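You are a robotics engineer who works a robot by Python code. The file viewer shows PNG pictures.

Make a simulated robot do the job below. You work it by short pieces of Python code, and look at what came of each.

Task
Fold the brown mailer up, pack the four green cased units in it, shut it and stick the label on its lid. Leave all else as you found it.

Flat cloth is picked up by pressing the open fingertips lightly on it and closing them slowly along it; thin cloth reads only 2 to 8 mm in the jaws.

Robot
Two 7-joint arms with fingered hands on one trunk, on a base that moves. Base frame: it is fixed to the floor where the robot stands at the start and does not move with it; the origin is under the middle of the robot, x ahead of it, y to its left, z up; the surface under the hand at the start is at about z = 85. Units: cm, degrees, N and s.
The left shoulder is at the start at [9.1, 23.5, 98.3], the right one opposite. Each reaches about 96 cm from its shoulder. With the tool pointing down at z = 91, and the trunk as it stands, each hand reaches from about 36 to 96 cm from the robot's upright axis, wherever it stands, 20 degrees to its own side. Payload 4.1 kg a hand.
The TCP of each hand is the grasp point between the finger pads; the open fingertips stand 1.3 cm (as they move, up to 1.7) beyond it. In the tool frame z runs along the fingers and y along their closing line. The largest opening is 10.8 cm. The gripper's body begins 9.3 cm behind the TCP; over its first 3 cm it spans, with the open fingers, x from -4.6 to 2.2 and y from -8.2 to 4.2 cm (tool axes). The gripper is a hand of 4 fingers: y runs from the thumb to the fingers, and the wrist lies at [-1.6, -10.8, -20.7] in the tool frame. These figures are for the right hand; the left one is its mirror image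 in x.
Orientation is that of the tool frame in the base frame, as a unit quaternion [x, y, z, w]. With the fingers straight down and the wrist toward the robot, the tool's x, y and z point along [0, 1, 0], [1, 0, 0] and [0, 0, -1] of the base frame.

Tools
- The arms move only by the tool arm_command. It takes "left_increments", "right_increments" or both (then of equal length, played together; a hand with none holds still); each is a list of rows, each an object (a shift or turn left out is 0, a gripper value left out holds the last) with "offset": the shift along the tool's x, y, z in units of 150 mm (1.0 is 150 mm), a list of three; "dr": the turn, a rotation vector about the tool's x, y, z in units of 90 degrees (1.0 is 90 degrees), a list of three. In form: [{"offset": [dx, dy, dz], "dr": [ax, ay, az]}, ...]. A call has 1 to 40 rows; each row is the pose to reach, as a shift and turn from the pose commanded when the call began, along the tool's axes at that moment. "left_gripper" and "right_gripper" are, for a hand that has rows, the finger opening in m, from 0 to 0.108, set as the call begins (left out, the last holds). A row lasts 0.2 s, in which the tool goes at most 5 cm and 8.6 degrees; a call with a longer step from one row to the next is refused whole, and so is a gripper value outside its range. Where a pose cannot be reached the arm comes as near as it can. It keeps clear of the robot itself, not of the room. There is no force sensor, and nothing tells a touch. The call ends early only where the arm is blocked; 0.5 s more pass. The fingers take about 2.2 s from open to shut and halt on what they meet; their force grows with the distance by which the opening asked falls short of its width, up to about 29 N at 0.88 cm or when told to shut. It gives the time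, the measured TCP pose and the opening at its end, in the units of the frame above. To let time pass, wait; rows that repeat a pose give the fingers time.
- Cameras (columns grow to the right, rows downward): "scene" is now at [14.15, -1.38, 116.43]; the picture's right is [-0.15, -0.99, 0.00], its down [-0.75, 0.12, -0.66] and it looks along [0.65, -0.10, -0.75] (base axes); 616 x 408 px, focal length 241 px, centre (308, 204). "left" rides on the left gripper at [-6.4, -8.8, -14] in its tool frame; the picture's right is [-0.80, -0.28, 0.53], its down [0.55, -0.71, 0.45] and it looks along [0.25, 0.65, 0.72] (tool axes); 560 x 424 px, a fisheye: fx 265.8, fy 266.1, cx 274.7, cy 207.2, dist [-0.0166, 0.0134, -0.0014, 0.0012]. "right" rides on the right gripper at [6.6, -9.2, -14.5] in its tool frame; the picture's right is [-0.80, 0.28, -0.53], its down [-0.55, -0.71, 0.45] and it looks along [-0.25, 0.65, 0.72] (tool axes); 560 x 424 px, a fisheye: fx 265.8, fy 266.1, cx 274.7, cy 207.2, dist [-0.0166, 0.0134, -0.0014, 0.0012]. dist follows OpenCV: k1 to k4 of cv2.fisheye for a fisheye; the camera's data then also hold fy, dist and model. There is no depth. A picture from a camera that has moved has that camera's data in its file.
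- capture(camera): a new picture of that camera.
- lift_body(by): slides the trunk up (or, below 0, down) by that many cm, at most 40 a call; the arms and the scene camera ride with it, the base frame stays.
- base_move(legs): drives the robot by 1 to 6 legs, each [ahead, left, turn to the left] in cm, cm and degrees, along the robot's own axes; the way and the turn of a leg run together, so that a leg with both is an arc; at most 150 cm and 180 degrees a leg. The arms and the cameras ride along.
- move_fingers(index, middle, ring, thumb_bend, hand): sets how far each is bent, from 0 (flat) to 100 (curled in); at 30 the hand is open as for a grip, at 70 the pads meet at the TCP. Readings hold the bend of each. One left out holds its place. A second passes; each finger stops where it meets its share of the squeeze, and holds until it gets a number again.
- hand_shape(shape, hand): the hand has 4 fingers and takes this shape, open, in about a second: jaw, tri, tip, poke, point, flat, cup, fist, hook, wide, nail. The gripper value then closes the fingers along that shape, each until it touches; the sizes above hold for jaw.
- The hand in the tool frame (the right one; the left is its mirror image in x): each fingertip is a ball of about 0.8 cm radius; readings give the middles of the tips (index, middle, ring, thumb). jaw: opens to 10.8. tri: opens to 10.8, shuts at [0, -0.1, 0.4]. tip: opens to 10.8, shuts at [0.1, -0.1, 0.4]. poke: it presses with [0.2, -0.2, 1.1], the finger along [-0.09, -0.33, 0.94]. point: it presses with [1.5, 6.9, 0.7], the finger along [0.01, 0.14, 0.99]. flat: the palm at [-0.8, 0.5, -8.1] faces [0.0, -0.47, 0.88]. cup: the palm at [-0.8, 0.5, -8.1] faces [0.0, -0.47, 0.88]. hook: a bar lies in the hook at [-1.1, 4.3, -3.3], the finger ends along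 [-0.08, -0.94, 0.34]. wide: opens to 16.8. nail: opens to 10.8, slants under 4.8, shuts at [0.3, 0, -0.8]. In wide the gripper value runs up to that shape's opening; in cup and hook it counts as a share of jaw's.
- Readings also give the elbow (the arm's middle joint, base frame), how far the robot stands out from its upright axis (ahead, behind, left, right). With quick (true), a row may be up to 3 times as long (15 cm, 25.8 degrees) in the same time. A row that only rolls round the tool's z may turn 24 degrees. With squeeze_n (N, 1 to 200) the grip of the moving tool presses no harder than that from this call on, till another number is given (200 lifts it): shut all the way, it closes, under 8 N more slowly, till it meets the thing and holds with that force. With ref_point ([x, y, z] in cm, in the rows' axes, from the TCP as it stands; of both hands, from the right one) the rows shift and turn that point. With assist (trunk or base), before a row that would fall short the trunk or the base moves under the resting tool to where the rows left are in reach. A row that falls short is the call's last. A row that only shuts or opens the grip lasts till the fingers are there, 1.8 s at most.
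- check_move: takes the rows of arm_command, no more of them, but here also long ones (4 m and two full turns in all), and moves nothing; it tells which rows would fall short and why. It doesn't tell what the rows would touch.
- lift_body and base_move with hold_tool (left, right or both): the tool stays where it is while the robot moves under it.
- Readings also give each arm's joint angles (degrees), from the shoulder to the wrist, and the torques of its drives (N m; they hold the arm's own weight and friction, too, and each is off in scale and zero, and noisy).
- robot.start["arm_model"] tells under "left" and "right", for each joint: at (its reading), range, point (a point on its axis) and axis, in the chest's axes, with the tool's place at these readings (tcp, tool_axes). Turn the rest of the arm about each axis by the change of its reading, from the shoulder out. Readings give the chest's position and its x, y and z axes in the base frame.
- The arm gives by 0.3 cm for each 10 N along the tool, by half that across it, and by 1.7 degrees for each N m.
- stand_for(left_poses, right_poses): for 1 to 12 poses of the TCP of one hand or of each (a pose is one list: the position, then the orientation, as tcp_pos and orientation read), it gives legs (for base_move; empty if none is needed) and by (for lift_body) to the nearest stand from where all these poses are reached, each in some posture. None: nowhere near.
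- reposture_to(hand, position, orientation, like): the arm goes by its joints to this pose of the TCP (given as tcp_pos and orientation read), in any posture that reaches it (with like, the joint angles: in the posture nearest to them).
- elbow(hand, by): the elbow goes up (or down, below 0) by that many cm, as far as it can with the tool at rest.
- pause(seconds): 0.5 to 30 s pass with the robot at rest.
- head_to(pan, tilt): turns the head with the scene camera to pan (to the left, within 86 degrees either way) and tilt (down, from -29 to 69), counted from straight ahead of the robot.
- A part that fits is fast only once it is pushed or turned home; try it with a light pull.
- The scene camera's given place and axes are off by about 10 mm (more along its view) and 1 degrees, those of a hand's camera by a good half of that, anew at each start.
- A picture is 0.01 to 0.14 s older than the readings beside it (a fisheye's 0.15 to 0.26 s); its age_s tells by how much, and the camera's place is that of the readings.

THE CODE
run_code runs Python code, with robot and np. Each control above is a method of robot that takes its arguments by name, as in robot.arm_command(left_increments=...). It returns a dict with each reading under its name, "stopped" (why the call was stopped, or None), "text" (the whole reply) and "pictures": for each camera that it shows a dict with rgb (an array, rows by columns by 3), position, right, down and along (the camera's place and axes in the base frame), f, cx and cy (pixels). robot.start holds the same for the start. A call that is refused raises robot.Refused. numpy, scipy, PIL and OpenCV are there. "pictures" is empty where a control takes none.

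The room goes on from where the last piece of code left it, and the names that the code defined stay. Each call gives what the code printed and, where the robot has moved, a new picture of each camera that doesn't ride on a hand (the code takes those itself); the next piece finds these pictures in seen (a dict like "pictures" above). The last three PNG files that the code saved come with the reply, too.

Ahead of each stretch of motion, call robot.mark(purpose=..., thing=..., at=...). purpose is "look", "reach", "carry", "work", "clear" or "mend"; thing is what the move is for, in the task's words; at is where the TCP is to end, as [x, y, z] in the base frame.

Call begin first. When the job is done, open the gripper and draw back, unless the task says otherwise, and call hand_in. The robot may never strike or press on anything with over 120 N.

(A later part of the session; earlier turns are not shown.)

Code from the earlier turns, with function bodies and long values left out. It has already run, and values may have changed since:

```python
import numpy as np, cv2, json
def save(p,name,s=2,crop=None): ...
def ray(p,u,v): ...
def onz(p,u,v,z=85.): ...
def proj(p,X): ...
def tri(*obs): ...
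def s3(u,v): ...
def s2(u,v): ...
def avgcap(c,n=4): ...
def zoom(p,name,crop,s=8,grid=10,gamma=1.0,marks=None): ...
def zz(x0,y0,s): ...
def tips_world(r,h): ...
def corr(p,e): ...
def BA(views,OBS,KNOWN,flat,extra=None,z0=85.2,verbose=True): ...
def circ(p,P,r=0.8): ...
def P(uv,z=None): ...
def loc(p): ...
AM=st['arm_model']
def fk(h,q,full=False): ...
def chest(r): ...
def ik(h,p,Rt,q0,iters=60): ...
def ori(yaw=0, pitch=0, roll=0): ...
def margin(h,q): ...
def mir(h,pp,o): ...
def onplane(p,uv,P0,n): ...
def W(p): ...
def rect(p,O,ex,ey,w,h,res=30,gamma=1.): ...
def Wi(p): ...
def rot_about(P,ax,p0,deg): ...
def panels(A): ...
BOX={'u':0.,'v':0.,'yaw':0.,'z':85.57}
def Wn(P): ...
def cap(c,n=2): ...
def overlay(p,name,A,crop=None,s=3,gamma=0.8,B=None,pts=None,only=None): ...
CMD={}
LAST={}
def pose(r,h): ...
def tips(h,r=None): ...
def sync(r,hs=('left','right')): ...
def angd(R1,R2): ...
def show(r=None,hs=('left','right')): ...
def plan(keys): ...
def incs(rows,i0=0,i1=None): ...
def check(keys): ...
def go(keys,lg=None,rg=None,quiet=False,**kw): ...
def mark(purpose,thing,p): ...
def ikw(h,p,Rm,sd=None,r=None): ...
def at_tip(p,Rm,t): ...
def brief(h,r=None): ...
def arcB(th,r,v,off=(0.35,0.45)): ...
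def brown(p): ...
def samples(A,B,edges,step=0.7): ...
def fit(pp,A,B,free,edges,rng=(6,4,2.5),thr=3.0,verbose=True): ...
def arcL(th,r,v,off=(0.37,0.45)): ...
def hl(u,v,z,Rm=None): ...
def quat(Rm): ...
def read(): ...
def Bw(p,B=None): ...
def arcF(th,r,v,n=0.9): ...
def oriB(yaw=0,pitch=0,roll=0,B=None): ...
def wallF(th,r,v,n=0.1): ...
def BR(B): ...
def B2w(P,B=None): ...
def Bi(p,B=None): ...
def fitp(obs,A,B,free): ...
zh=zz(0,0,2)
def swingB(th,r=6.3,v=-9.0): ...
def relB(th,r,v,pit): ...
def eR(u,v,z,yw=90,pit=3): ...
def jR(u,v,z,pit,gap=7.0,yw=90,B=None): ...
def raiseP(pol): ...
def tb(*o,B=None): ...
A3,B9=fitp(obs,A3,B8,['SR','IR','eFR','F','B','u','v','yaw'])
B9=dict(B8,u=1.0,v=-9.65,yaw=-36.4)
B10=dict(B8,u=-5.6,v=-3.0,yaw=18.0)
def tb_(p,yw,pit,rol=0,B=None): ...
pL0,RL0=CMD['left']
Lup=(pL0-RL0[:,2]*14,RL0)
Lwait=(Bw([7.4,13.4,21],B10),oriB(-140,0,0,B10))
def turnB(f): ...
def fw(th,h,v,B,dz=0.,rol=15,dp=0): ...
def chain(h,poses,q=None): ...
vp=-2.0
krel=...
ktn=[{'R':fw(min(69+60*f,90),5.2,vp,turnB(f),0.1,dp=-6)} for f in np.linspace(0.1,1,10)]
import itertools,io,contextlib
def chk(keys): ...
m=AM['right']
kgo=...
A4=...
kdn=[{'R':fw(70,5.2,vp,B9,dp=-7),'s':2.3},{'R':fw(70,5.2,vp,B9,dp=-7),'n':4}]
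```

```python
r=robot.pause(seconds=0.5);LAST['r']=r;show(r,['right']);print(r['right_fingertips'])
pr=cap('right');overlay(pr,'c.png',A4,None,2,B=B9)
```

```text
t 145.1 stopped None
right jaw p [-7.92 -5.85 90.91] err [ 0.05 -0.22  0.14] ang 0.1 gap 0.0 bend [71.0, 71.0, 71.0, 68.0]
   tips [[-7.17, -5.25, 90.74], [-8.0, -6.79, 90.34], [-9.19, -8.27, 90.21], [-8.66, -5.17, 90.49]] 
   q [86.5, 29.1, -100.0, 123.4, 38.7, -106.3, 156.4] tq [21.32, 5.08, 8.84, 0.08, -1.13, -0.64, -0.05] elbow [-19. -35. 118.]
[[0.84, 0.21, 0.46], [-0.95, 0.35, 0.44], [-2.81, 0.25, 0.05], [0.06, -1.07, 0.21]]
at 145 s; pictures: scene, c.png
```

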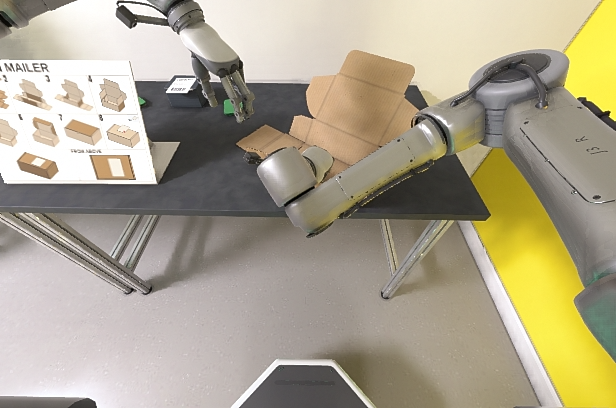

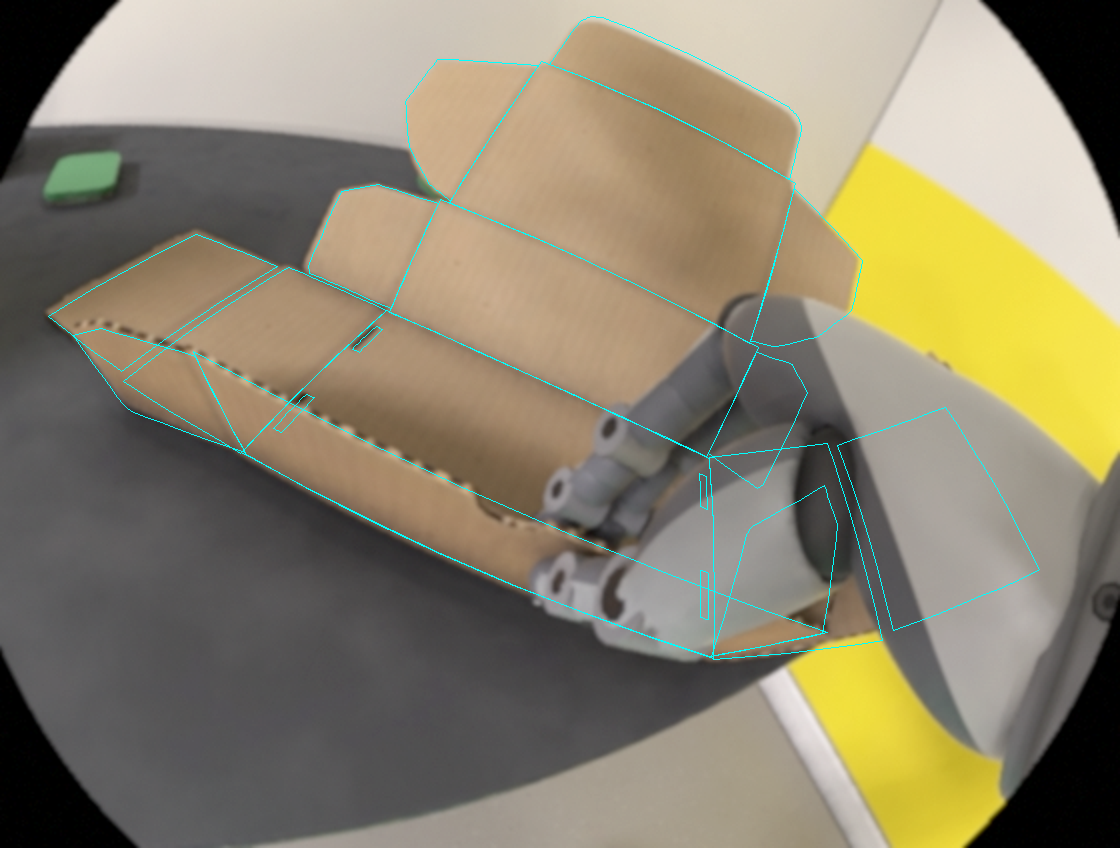

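```python
ktn=[{'R':fw(min(70+50*f,90),5.2,vp,turnB(f),0.15,dp=-7)} for f in np.linspace(0.1,1,10)]
tl=tips('left')
for kk in [{'R':CMD['right']}]+ktn[::3]:
    p_,R_=kk['R'];cam=p_+R_@np.array([6.6,-9.2,-14.5]);print(cam.round(),np.linalg.norm(tl-cam,axis=1).round())
kp=[{'R':fw(90,5.2,vp,B10,-0.7,dp=-7)}]
if chk(ktn+kp)=='OK':
    mark('carry','the mailer blank',kp[0]['R'][0])
    r=go(ktn+kp)
    ps=cap('scene');pr=cap('right');pl=cap('left')
    A4.update(F=90,SR=55)
    overlay(ps,'a.png',A4,(150,20,450,280),4,B=B10)
    overlay(pl,'b.png',A4,None,2,B=B10)
    overlay(pr,'c.png',A4,None,2,B=B10)
```

```text
[-16.   4. 104.] [11. 13. 20. 21.]
[-17.   2. 105.] [13. 13. 20. 22.]
[-16.  -3. 108.] [15. 15. 22. 25.]
[-19.  -5. 108.] [18. 19. 25. 28.]
[-20.  -7. 108.] [21. 21. 27. 31.]
t 147.9 stopped None
right jaw p [-12.48  -7.28  91.12] err [-0.19  0.09  0.73] ang 0.6 gap 0.0 bend [71.0, 72.0, 72.0, 67.0]
   tips [[-12.59, -6.33, 90.87], [-12.21, -8.32, 90.56], [-11.81, -9.87, 90.47], [-13.73, -7.43, 91.03]] 
   q [84.6, 51.9, -98.3, 128.8, 42.4, -52.2, 102.0] tq [13.86, 3.03, 4.18, -0.79, 0.48, -0.37, -0.4] elbow [-24. -49. 122.]
at 148 s; pictures: scene, a.png, b.png, c.png
```

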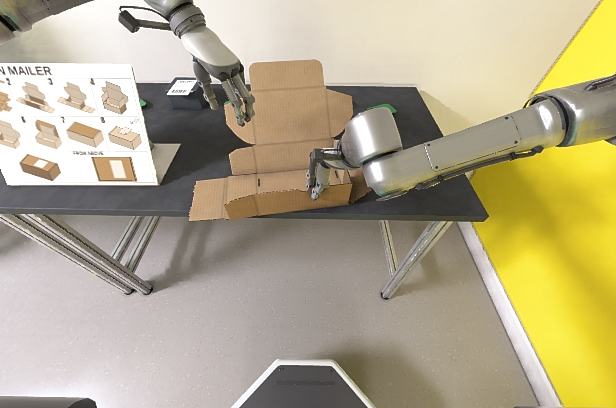

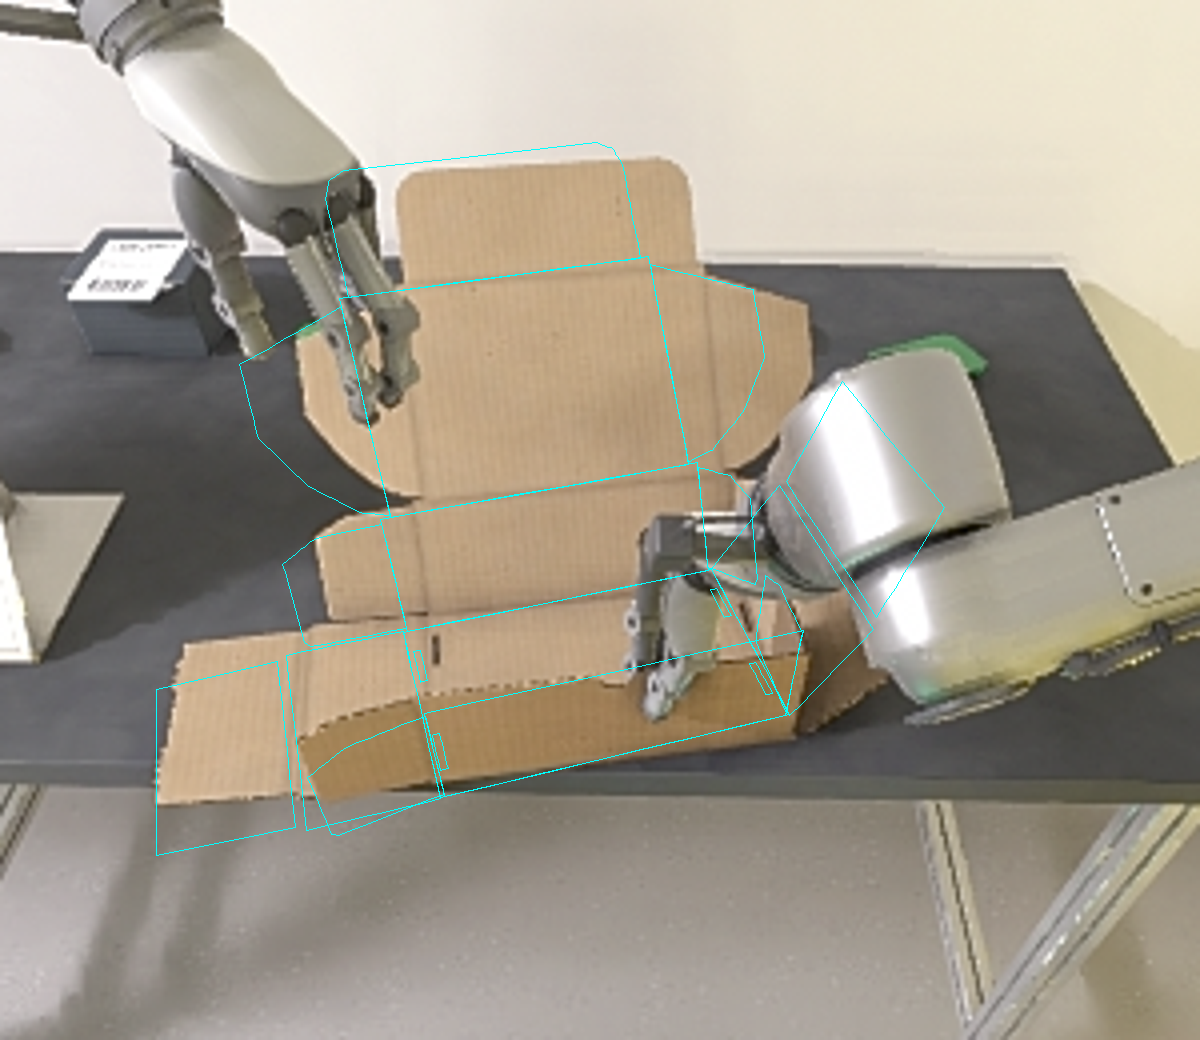

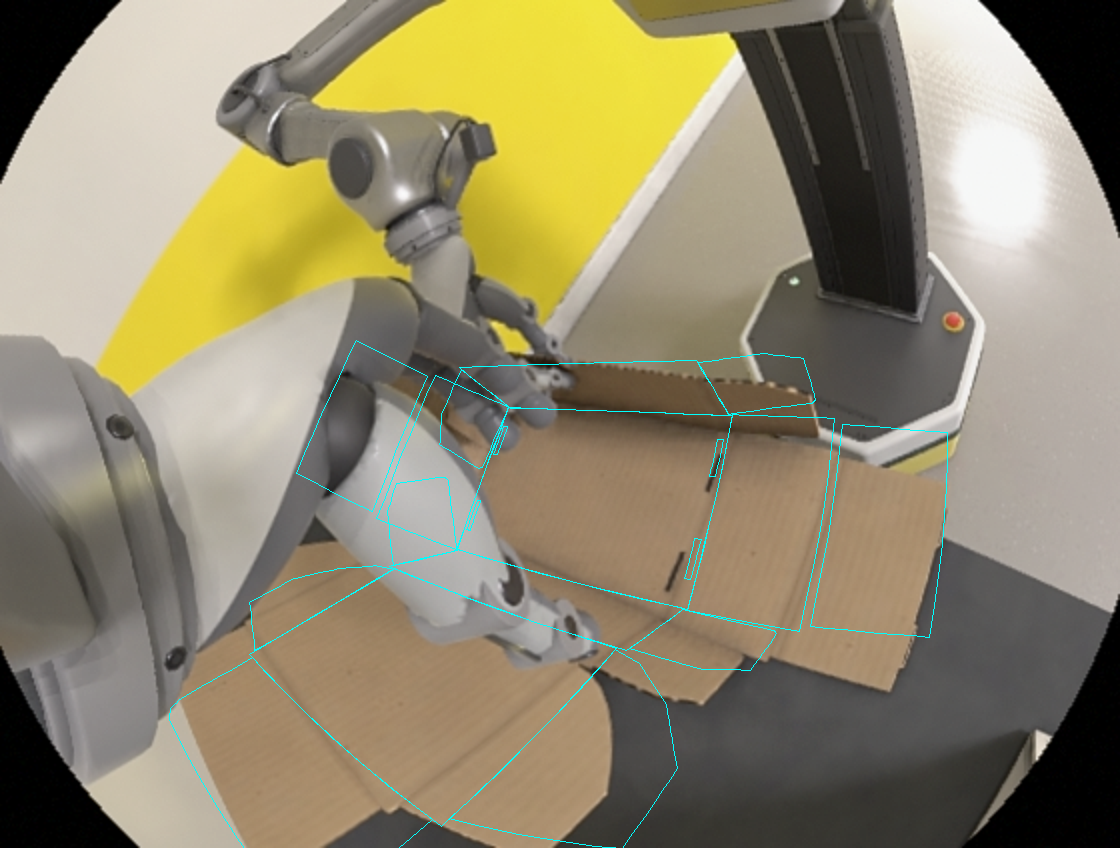

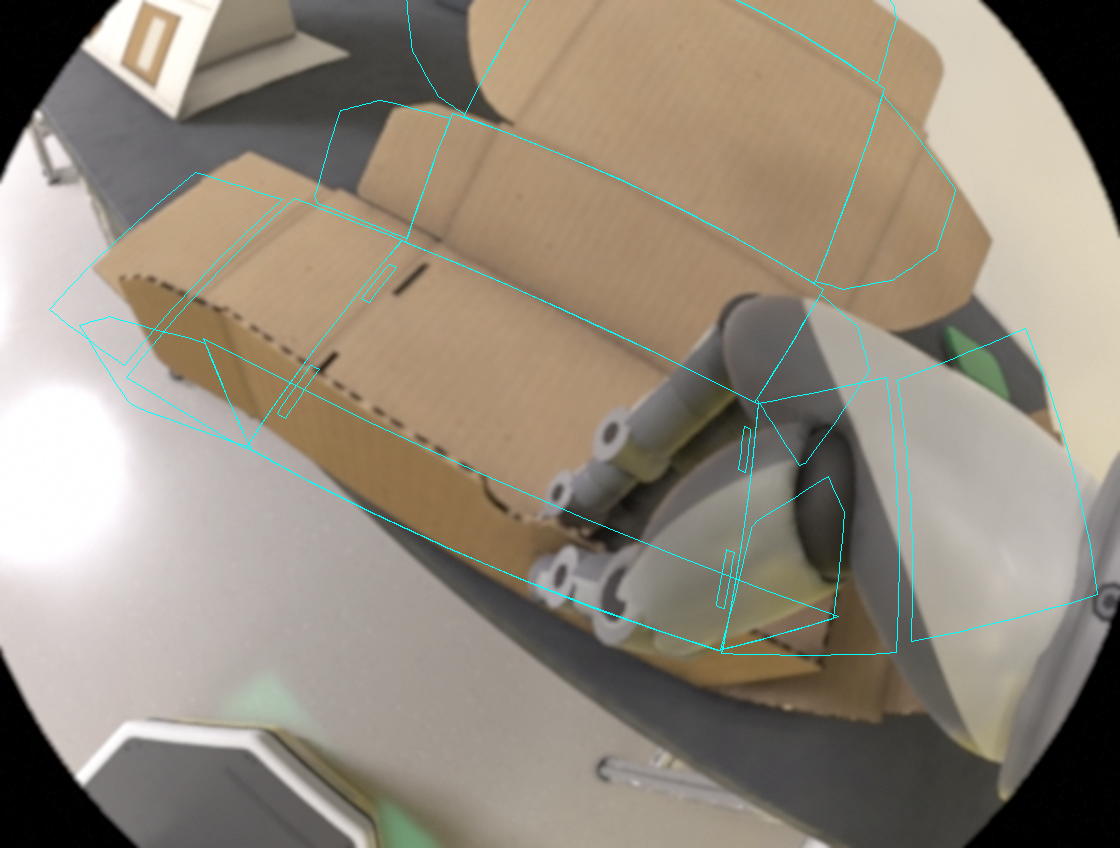

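```python
z4=zz(150,20,4)
obs=[(ps,'IL',1,z4(157,803)),(ps,'IL',2,z4(183,645)),(pl,'IL',1,zh(950,483)),(pl,'IL',2,zh(890,691)),(pr,'IL',1,zh(94,268)),(pr,'IL',2,zh(248,152)),(ps,'base',0,z4(795,735)),(ps,'dR',4,z4(808,303)),(pr,'dR',4,zh(992,240)),(ps,'eBL',3,z4(316,540)),(pl,'eBL',3,zh(704,703)),(pr,'eBL',2,zh(358,190)),(ps,'F',1,z4(808,655)),(pr,'F',1,zh(822,667)),(pr,'eFL',3,zh(120,278))]
A5,B11=fitp(obs,A4,dict(B10,yaw=8),['u','v','yaw','B','lid','eBL','F','eFL'])
A5,B11=fit([ps,pl,pr],A5,B11,['u','v','yaw','B','lid','eBL'],{'dL':[2,3],'dR':[3,4],'IL':[0,1,2],'eBL':[2,3],'slotL1':[0,2]},rng=(2.5,1.5))
overlay(ps,'a.png',A5,(150,20,450,280),4,B=B11)
overlay(pl,'b.png',A5,None,2,B=B11)
overlay(pr,'c.png',A5,None,2,B=B11)
```

```text
{'u': -5.64, 'v': -3.75, 'yaw': 10.13, 'B': 57.39, 'lid': -12.72, 'eBL': -0.7, 'F': 88.7, 'eFL': -6.0} res [-0.1  0.8  0.5  0.6 -1.7  0.4 -0.5 -0.3 -1.9 -0.8 -0.3  0.3 -0.3  0.3 -0.6  0.3  0.1 -0.6 -0.1 -0.6 -1.6 -0.3  0.2 -1.1  0.1 -0.2  0.1  0.1 -1.  -1. ]
{'u': -5.88, 'v': -3.57, 'yaw': 9.6, 'B': 57.93, 'lid': -13.72, 'eBL': -2.19} n [92, 76, 83] med 0.21
at 148 s; pictures: a.png, b.png, c.png
```

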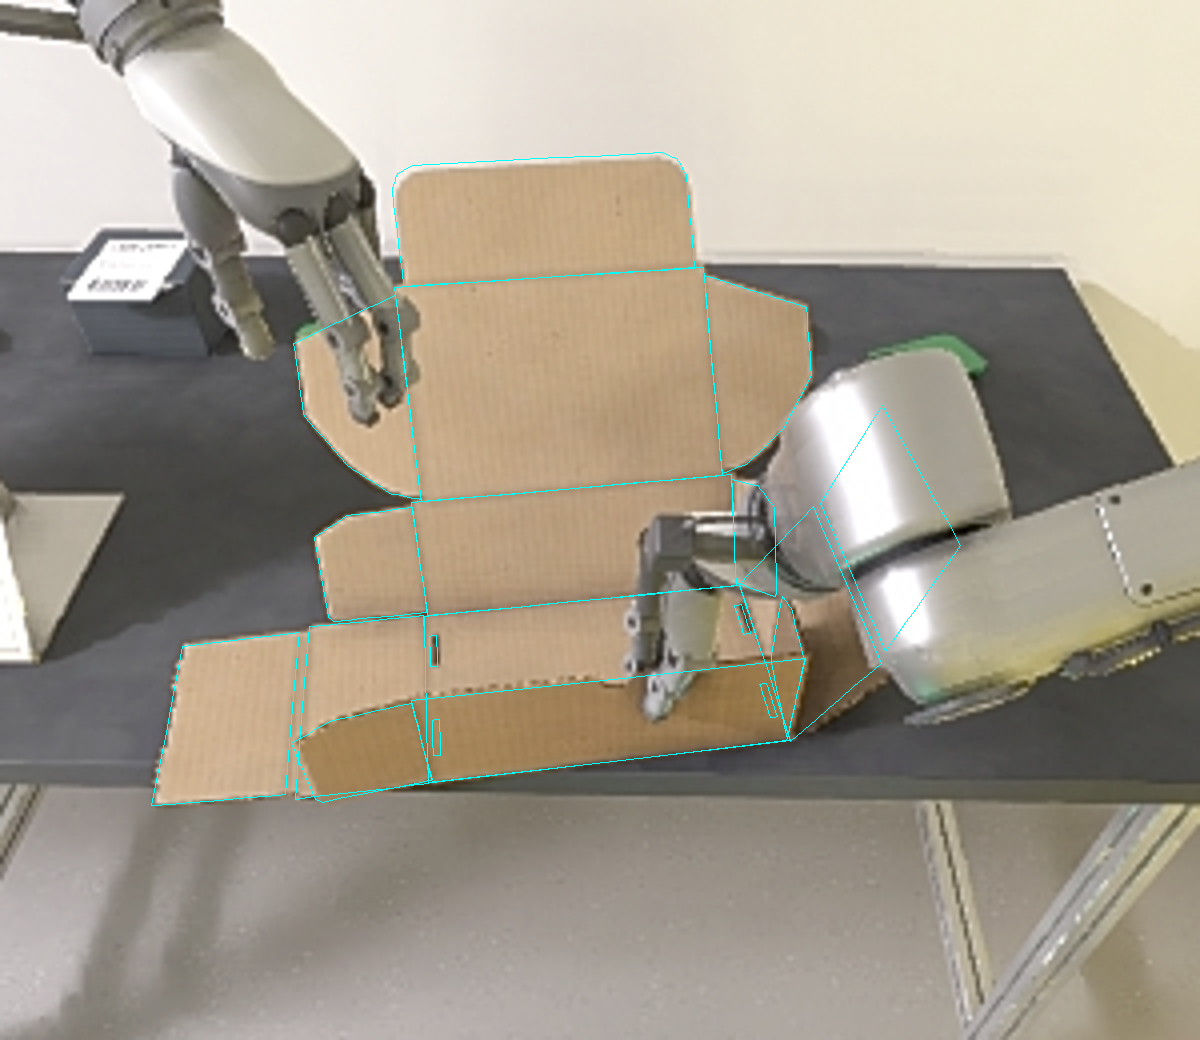

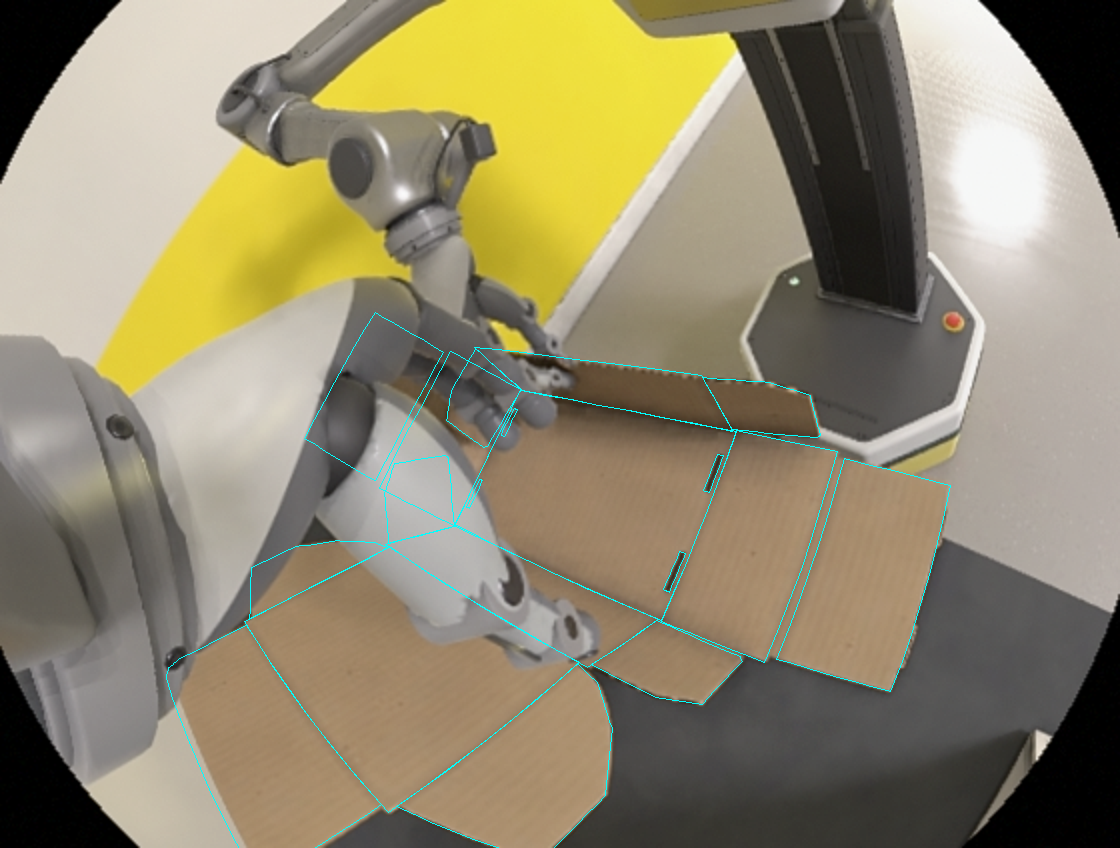

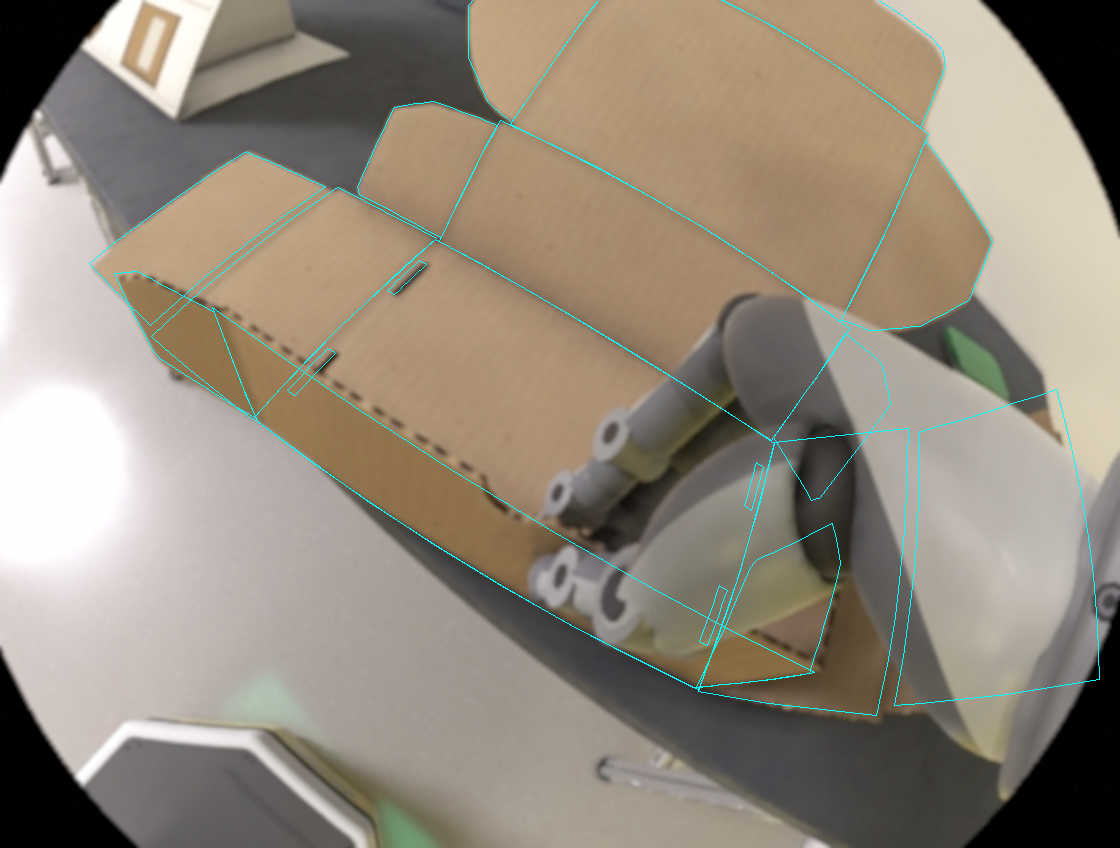

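```python
ps=cap('scene',4);pl=cap('left',4);pr=cap('right',4)
zoom(ps,'a.png',(310,130,390,215),12,gamma=0.7)
zoom(pl,'b.png',(190,150,310,260),9,gamma=0.55)
zoom(pr,'c.png',(310,260,500,380),6,gamma=0.55)
```

```text
at 148 s; pictures: a.png, b.png, c.png
```

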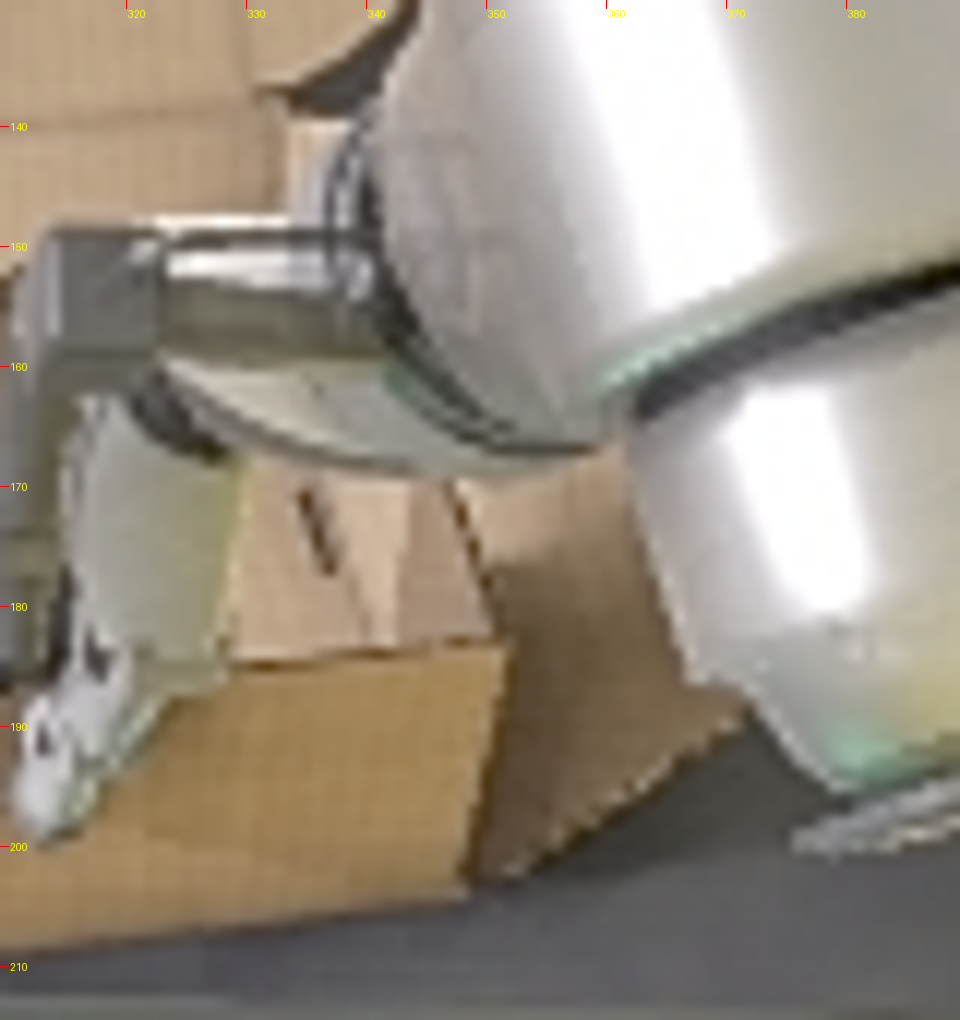

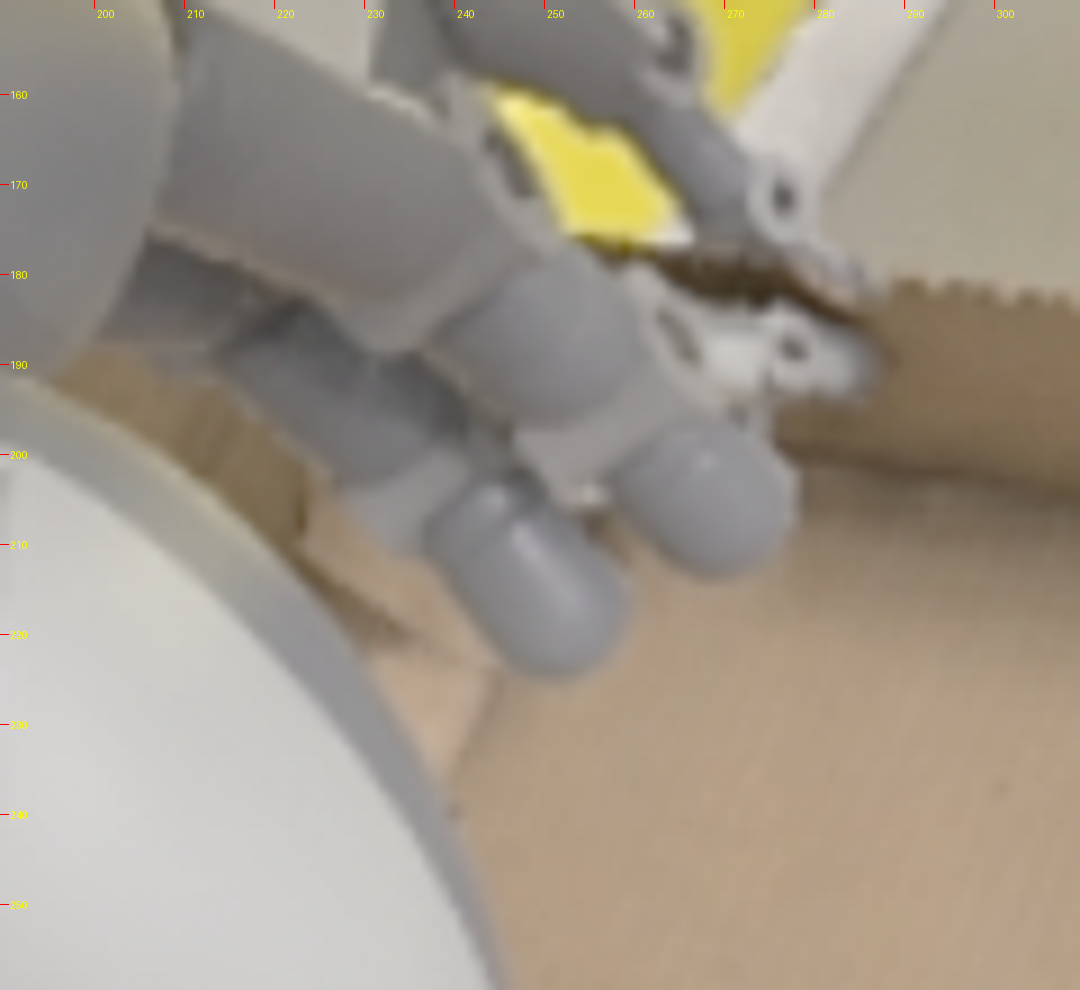

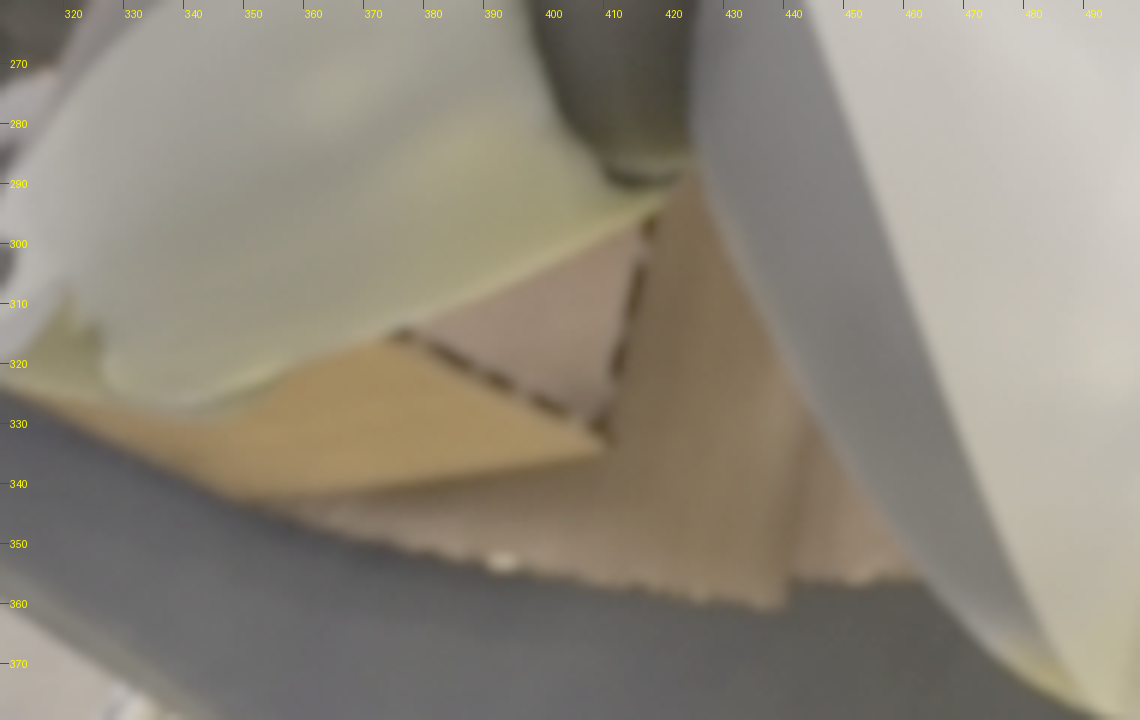

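```python
BOX.update(B11)
def thL(u,v,z,yw,rol=15,pit=0,B=None):
    B=B or B11
    return at_tip(Bw([u,v,z],B),oriB(yw,pit,rol,B),(0.7,-6.1,0.2))
pa=thL(13.6,17.2,3.6,-135)
ka=[{'L':(pa[0]-pa[1][:,2]*9,pa[1]),'R':fw(90,5.2,vp,B10,-1.25,dp=-7),'s':3.5},{'L':pa,'s':2.5}]
kf=[{'L':thL(*x),'s':2.0} for x in [(9.2,17.0,3.8,-128,15),(6.2,16.0,4.0,-115,15),(4.2,14.3,4.0,-102,15),(3.5,12.6,3.8,-90,15)]]
print(chk(ka+kf));chain('left',[k_['L'] for k_ in ka+kf])
```

```text
OK
l [-1.4 12.5 97.9] [ 67.  55. -50.  90. 117. -82. -83.] 0.0 0.0 elb [-27.  41. 115.] wr [  1.  20. 114.] d 58.5
l [ 0.5 11.1 89.2] [ 61.  47. -50.  83. 110. -80. -89.] 0.0 0.0 elb [-27.  39. 110.] wr [  3.  19. 105.] d 61.7
l [-3.2  9.7 89.4] [ 56.  52. -49.  98. 105. -72. -75.] 0.0 0.0 elb [-29.  41. 109.] wr [ -2.  18. 106.] d 57.2
l [-4.8  7.6 89.6] [ 55.  54. -51. 108.  95. -62. -55.] 0.0 0.0 elb [-30.  43. 109.] wr [ -5.  15. 106.] d 53.9
l [-5.1  5.2 89.6] [ 55.  54. -56. 114.  81. -56. -32.] 0.0 0.0 elb [-30.  43. 109.] wr [ -7.  13. 106.] d 52.1
l [-4.2  3.3 89.4] [ 55.  52. -59. 116.  66. -55. -12.] 0.0 0.0 elb [-29.  41. 108.] wr [ -8.  10. 106.] d 51.8
at 148 s; pictures: scene
```

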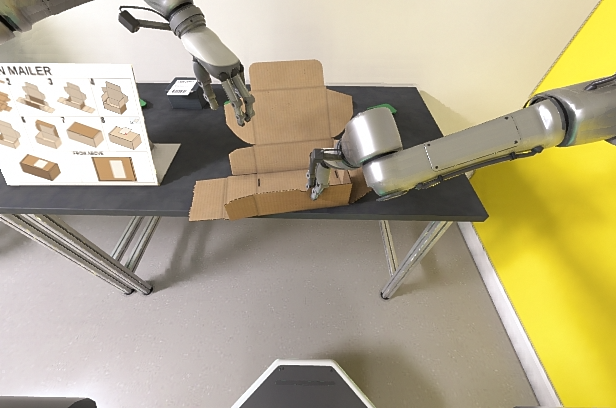

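```python
mark('reach','back left ear of the mailer',pa[0])
r=robot.hand_shape(shape='jaw',hand='left');LAST['r']=r
r=go(ka)
ps=cap('scene');pr=cap('right');pl=cap('left')
overlay(ps,'a.png',A5,(170,60,370,240),6,B=B11)
overlay(pl,'b.png',A5,None,2,B=B11)
overlay(pr,'c.png',A5,None,2,B=B11)
print(Bi(tips('left'),B11))
```

```text
t 150.8 stopped None
left jaw p [ 0.38 11.01 89.49] err [-0.16 -0.1   0.33] ang 0.2 gap 10.4 bend [30.0, 30.0, 30.0, 32.0]
   tips [[-3.83, 6.39, 88.89], [-2.31, 5.32, 89.39], [-1.07, 4.42, 90.2], [4.61, 15.69, 89.62]] 
   q [71.5, 52.7, -68.7, 83.9, 122.6, -69.3, -93.6] tq [23.28, 9.35, 8.9, 0.52, 0.26, -0.04, 0.2] elbow [-26.  39. 116.]
right jaw p [-12.39  -7.25  91.  ] err [-0.11  0.13  1.16] ang 0.7 gap 0.0 bend [70.0, 72.0, 72.0, 67.0]
   tips [[-12.63, -6.38, 90.78], [-12.2, -8.25, 90.4], [-11.78, -9.9, 90.37], [-13.63, -7.61, 90.85]] 
   q [84.3, 51.7, -98.3, 128.4, 42.2, -51.8, 101.8] tq [10.15, 1.71, -0.03, -0.54, 1.3, -0.55, -0.54] elbow [-24. -49. 122.]
[[ 3.67  9.47  3.34]
 [ 5.    8.16  3.84]
 [ 6.07  7.07  4.65]
 [13.55 17.23  4.07]]
at 151 s; pictures: scene, a.png, b.png, c.png
```

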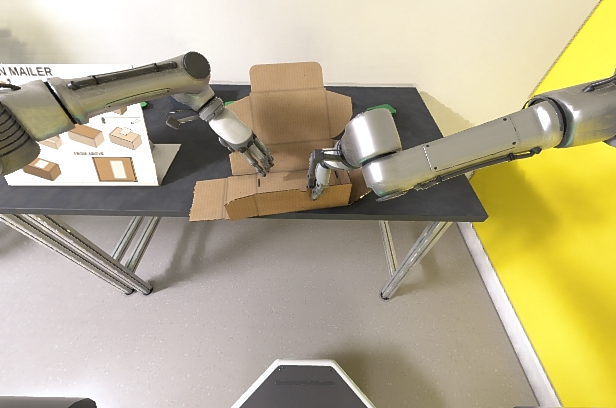

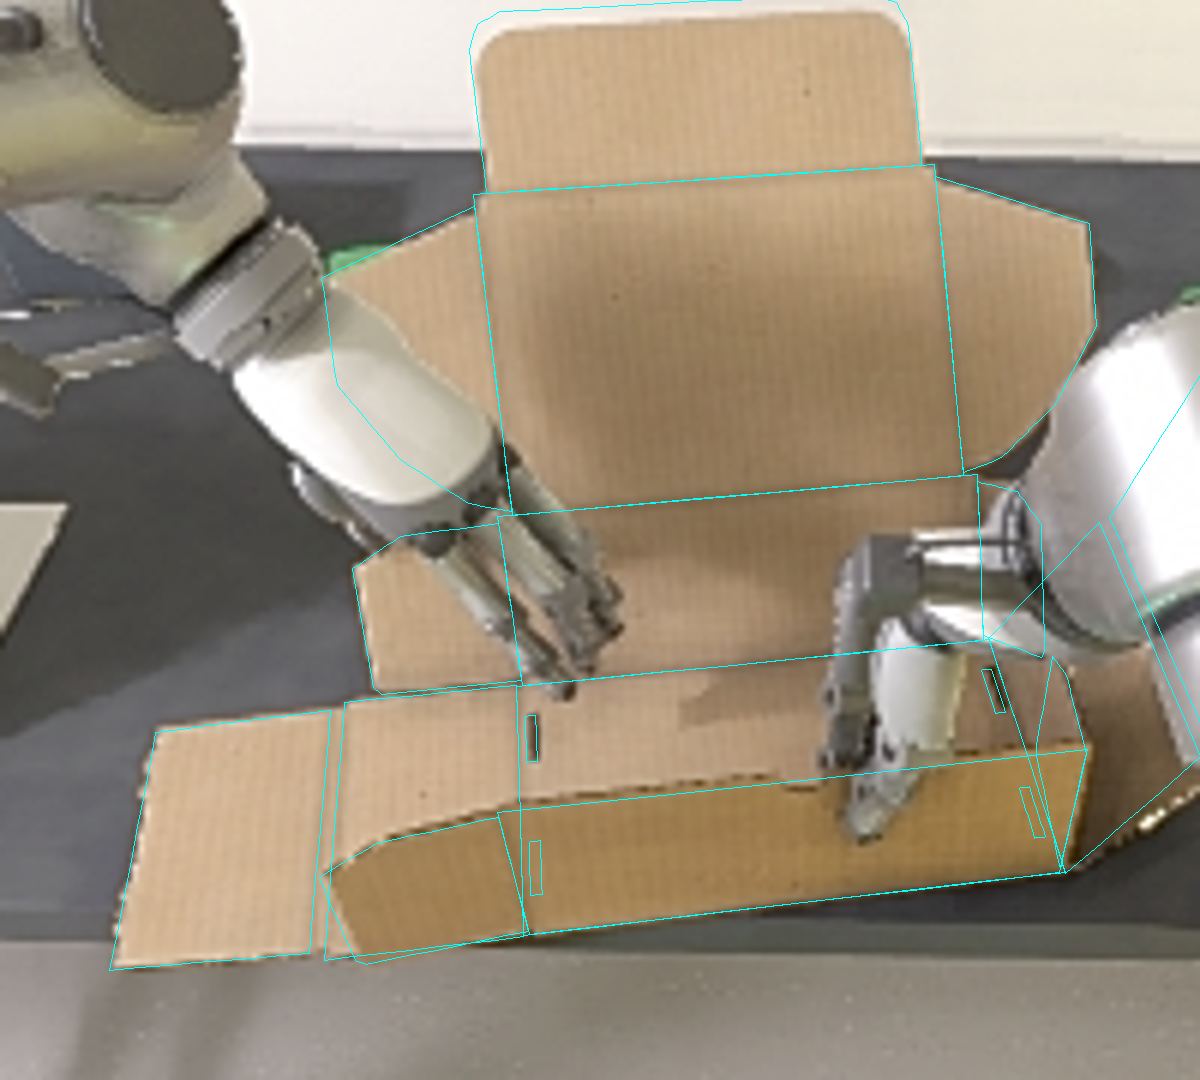

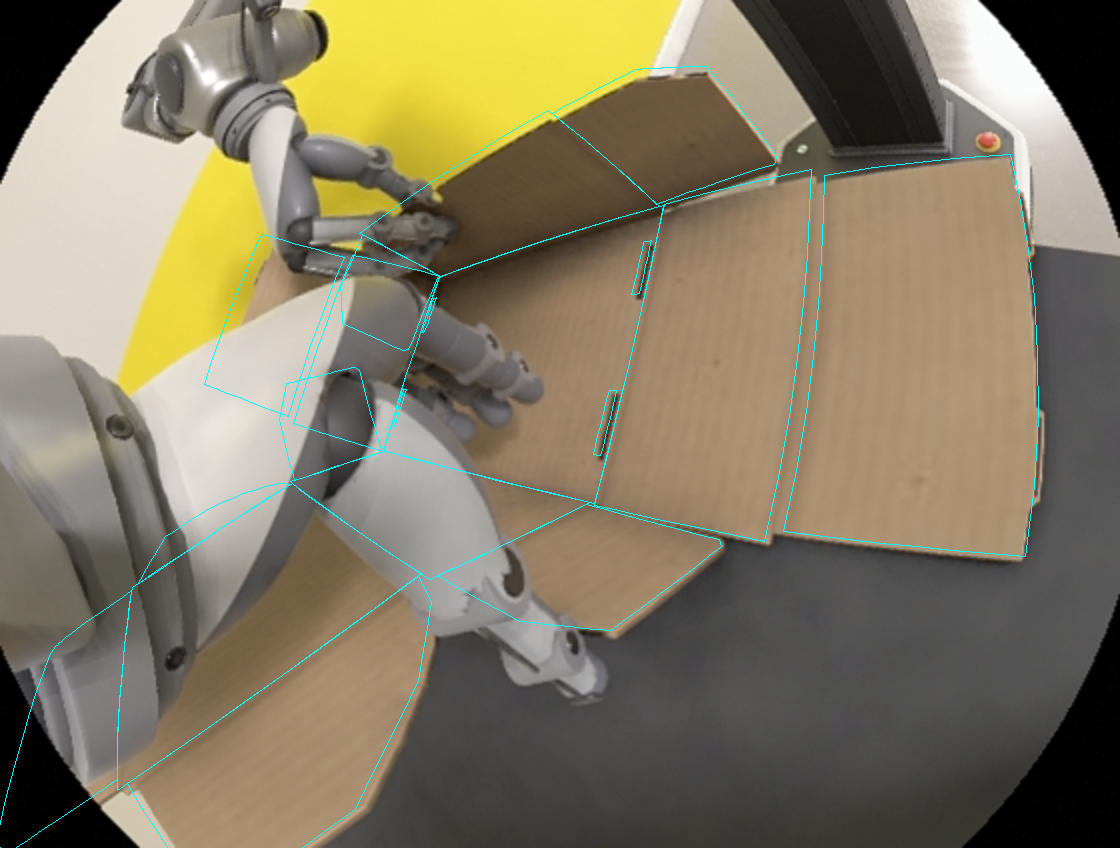

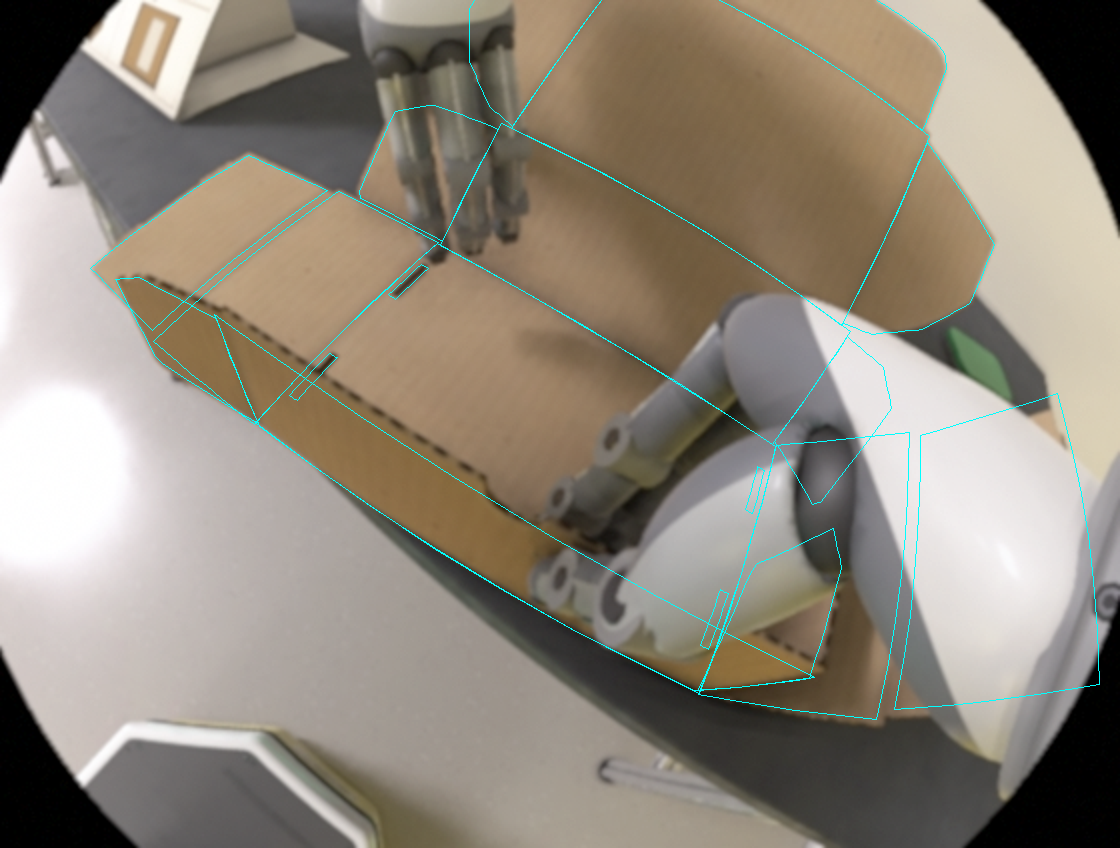

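```python
kf=[{'L':thL(*x),'s':2.0} for x in [(9.4,17.0,3.8,-128,15),(6.6,16.0,4.0,-115,15),(4.8,14.3,4.0,-102,15),(4.2,12.6,3.9,-90,15)]]
mark('work','back left ear of the mailer',kf[-1]['L'][0])
r=go(kf)
ps=cap('scene');pr=cap('right');pl=cap('left')
A5.update(eBL=90,F=92,B=70)
overlay(ps,'a.png',A5,(170,60,370,240),6,B=B11)
overlay(pl,'b.png',A5,None,2,B=B11)
overlay(pr,'c.png',A5,None,2,B=B11)
print(Bi(tips('left'),B11))
```

```text
t 153.7 stopped None
left jaw p [-3.83  3.47 89.8 ] err [-0.29  0.05  0.34] ang 0.2 gap 9.9 bend [30.0, 30.0, 30.0, 36.0]
   tips [[-3.55, -2.78, 89.19], [-1.71, -2.46, 89.7], [-0.2, -2.22, 90.51], [-4.07, 9.21, 89.82]] 
   q [75.8, 58.7, -86.5, 116.7, 67.9, -35.0, -2.1] tq [22.0, 7.92, 10.15, 1.15, -1.01, 0.83, -0.04] elbow [-27.  42. 119.]
[[ 2.43  0.39  3.64]
 [ 4.29  0.4   4.15]
 [ 5.82  0.38  4.96]
 [ 3.91 12.3   4.27]]
at 157 s; pictures: scene, a.png, b.png, c.png
```

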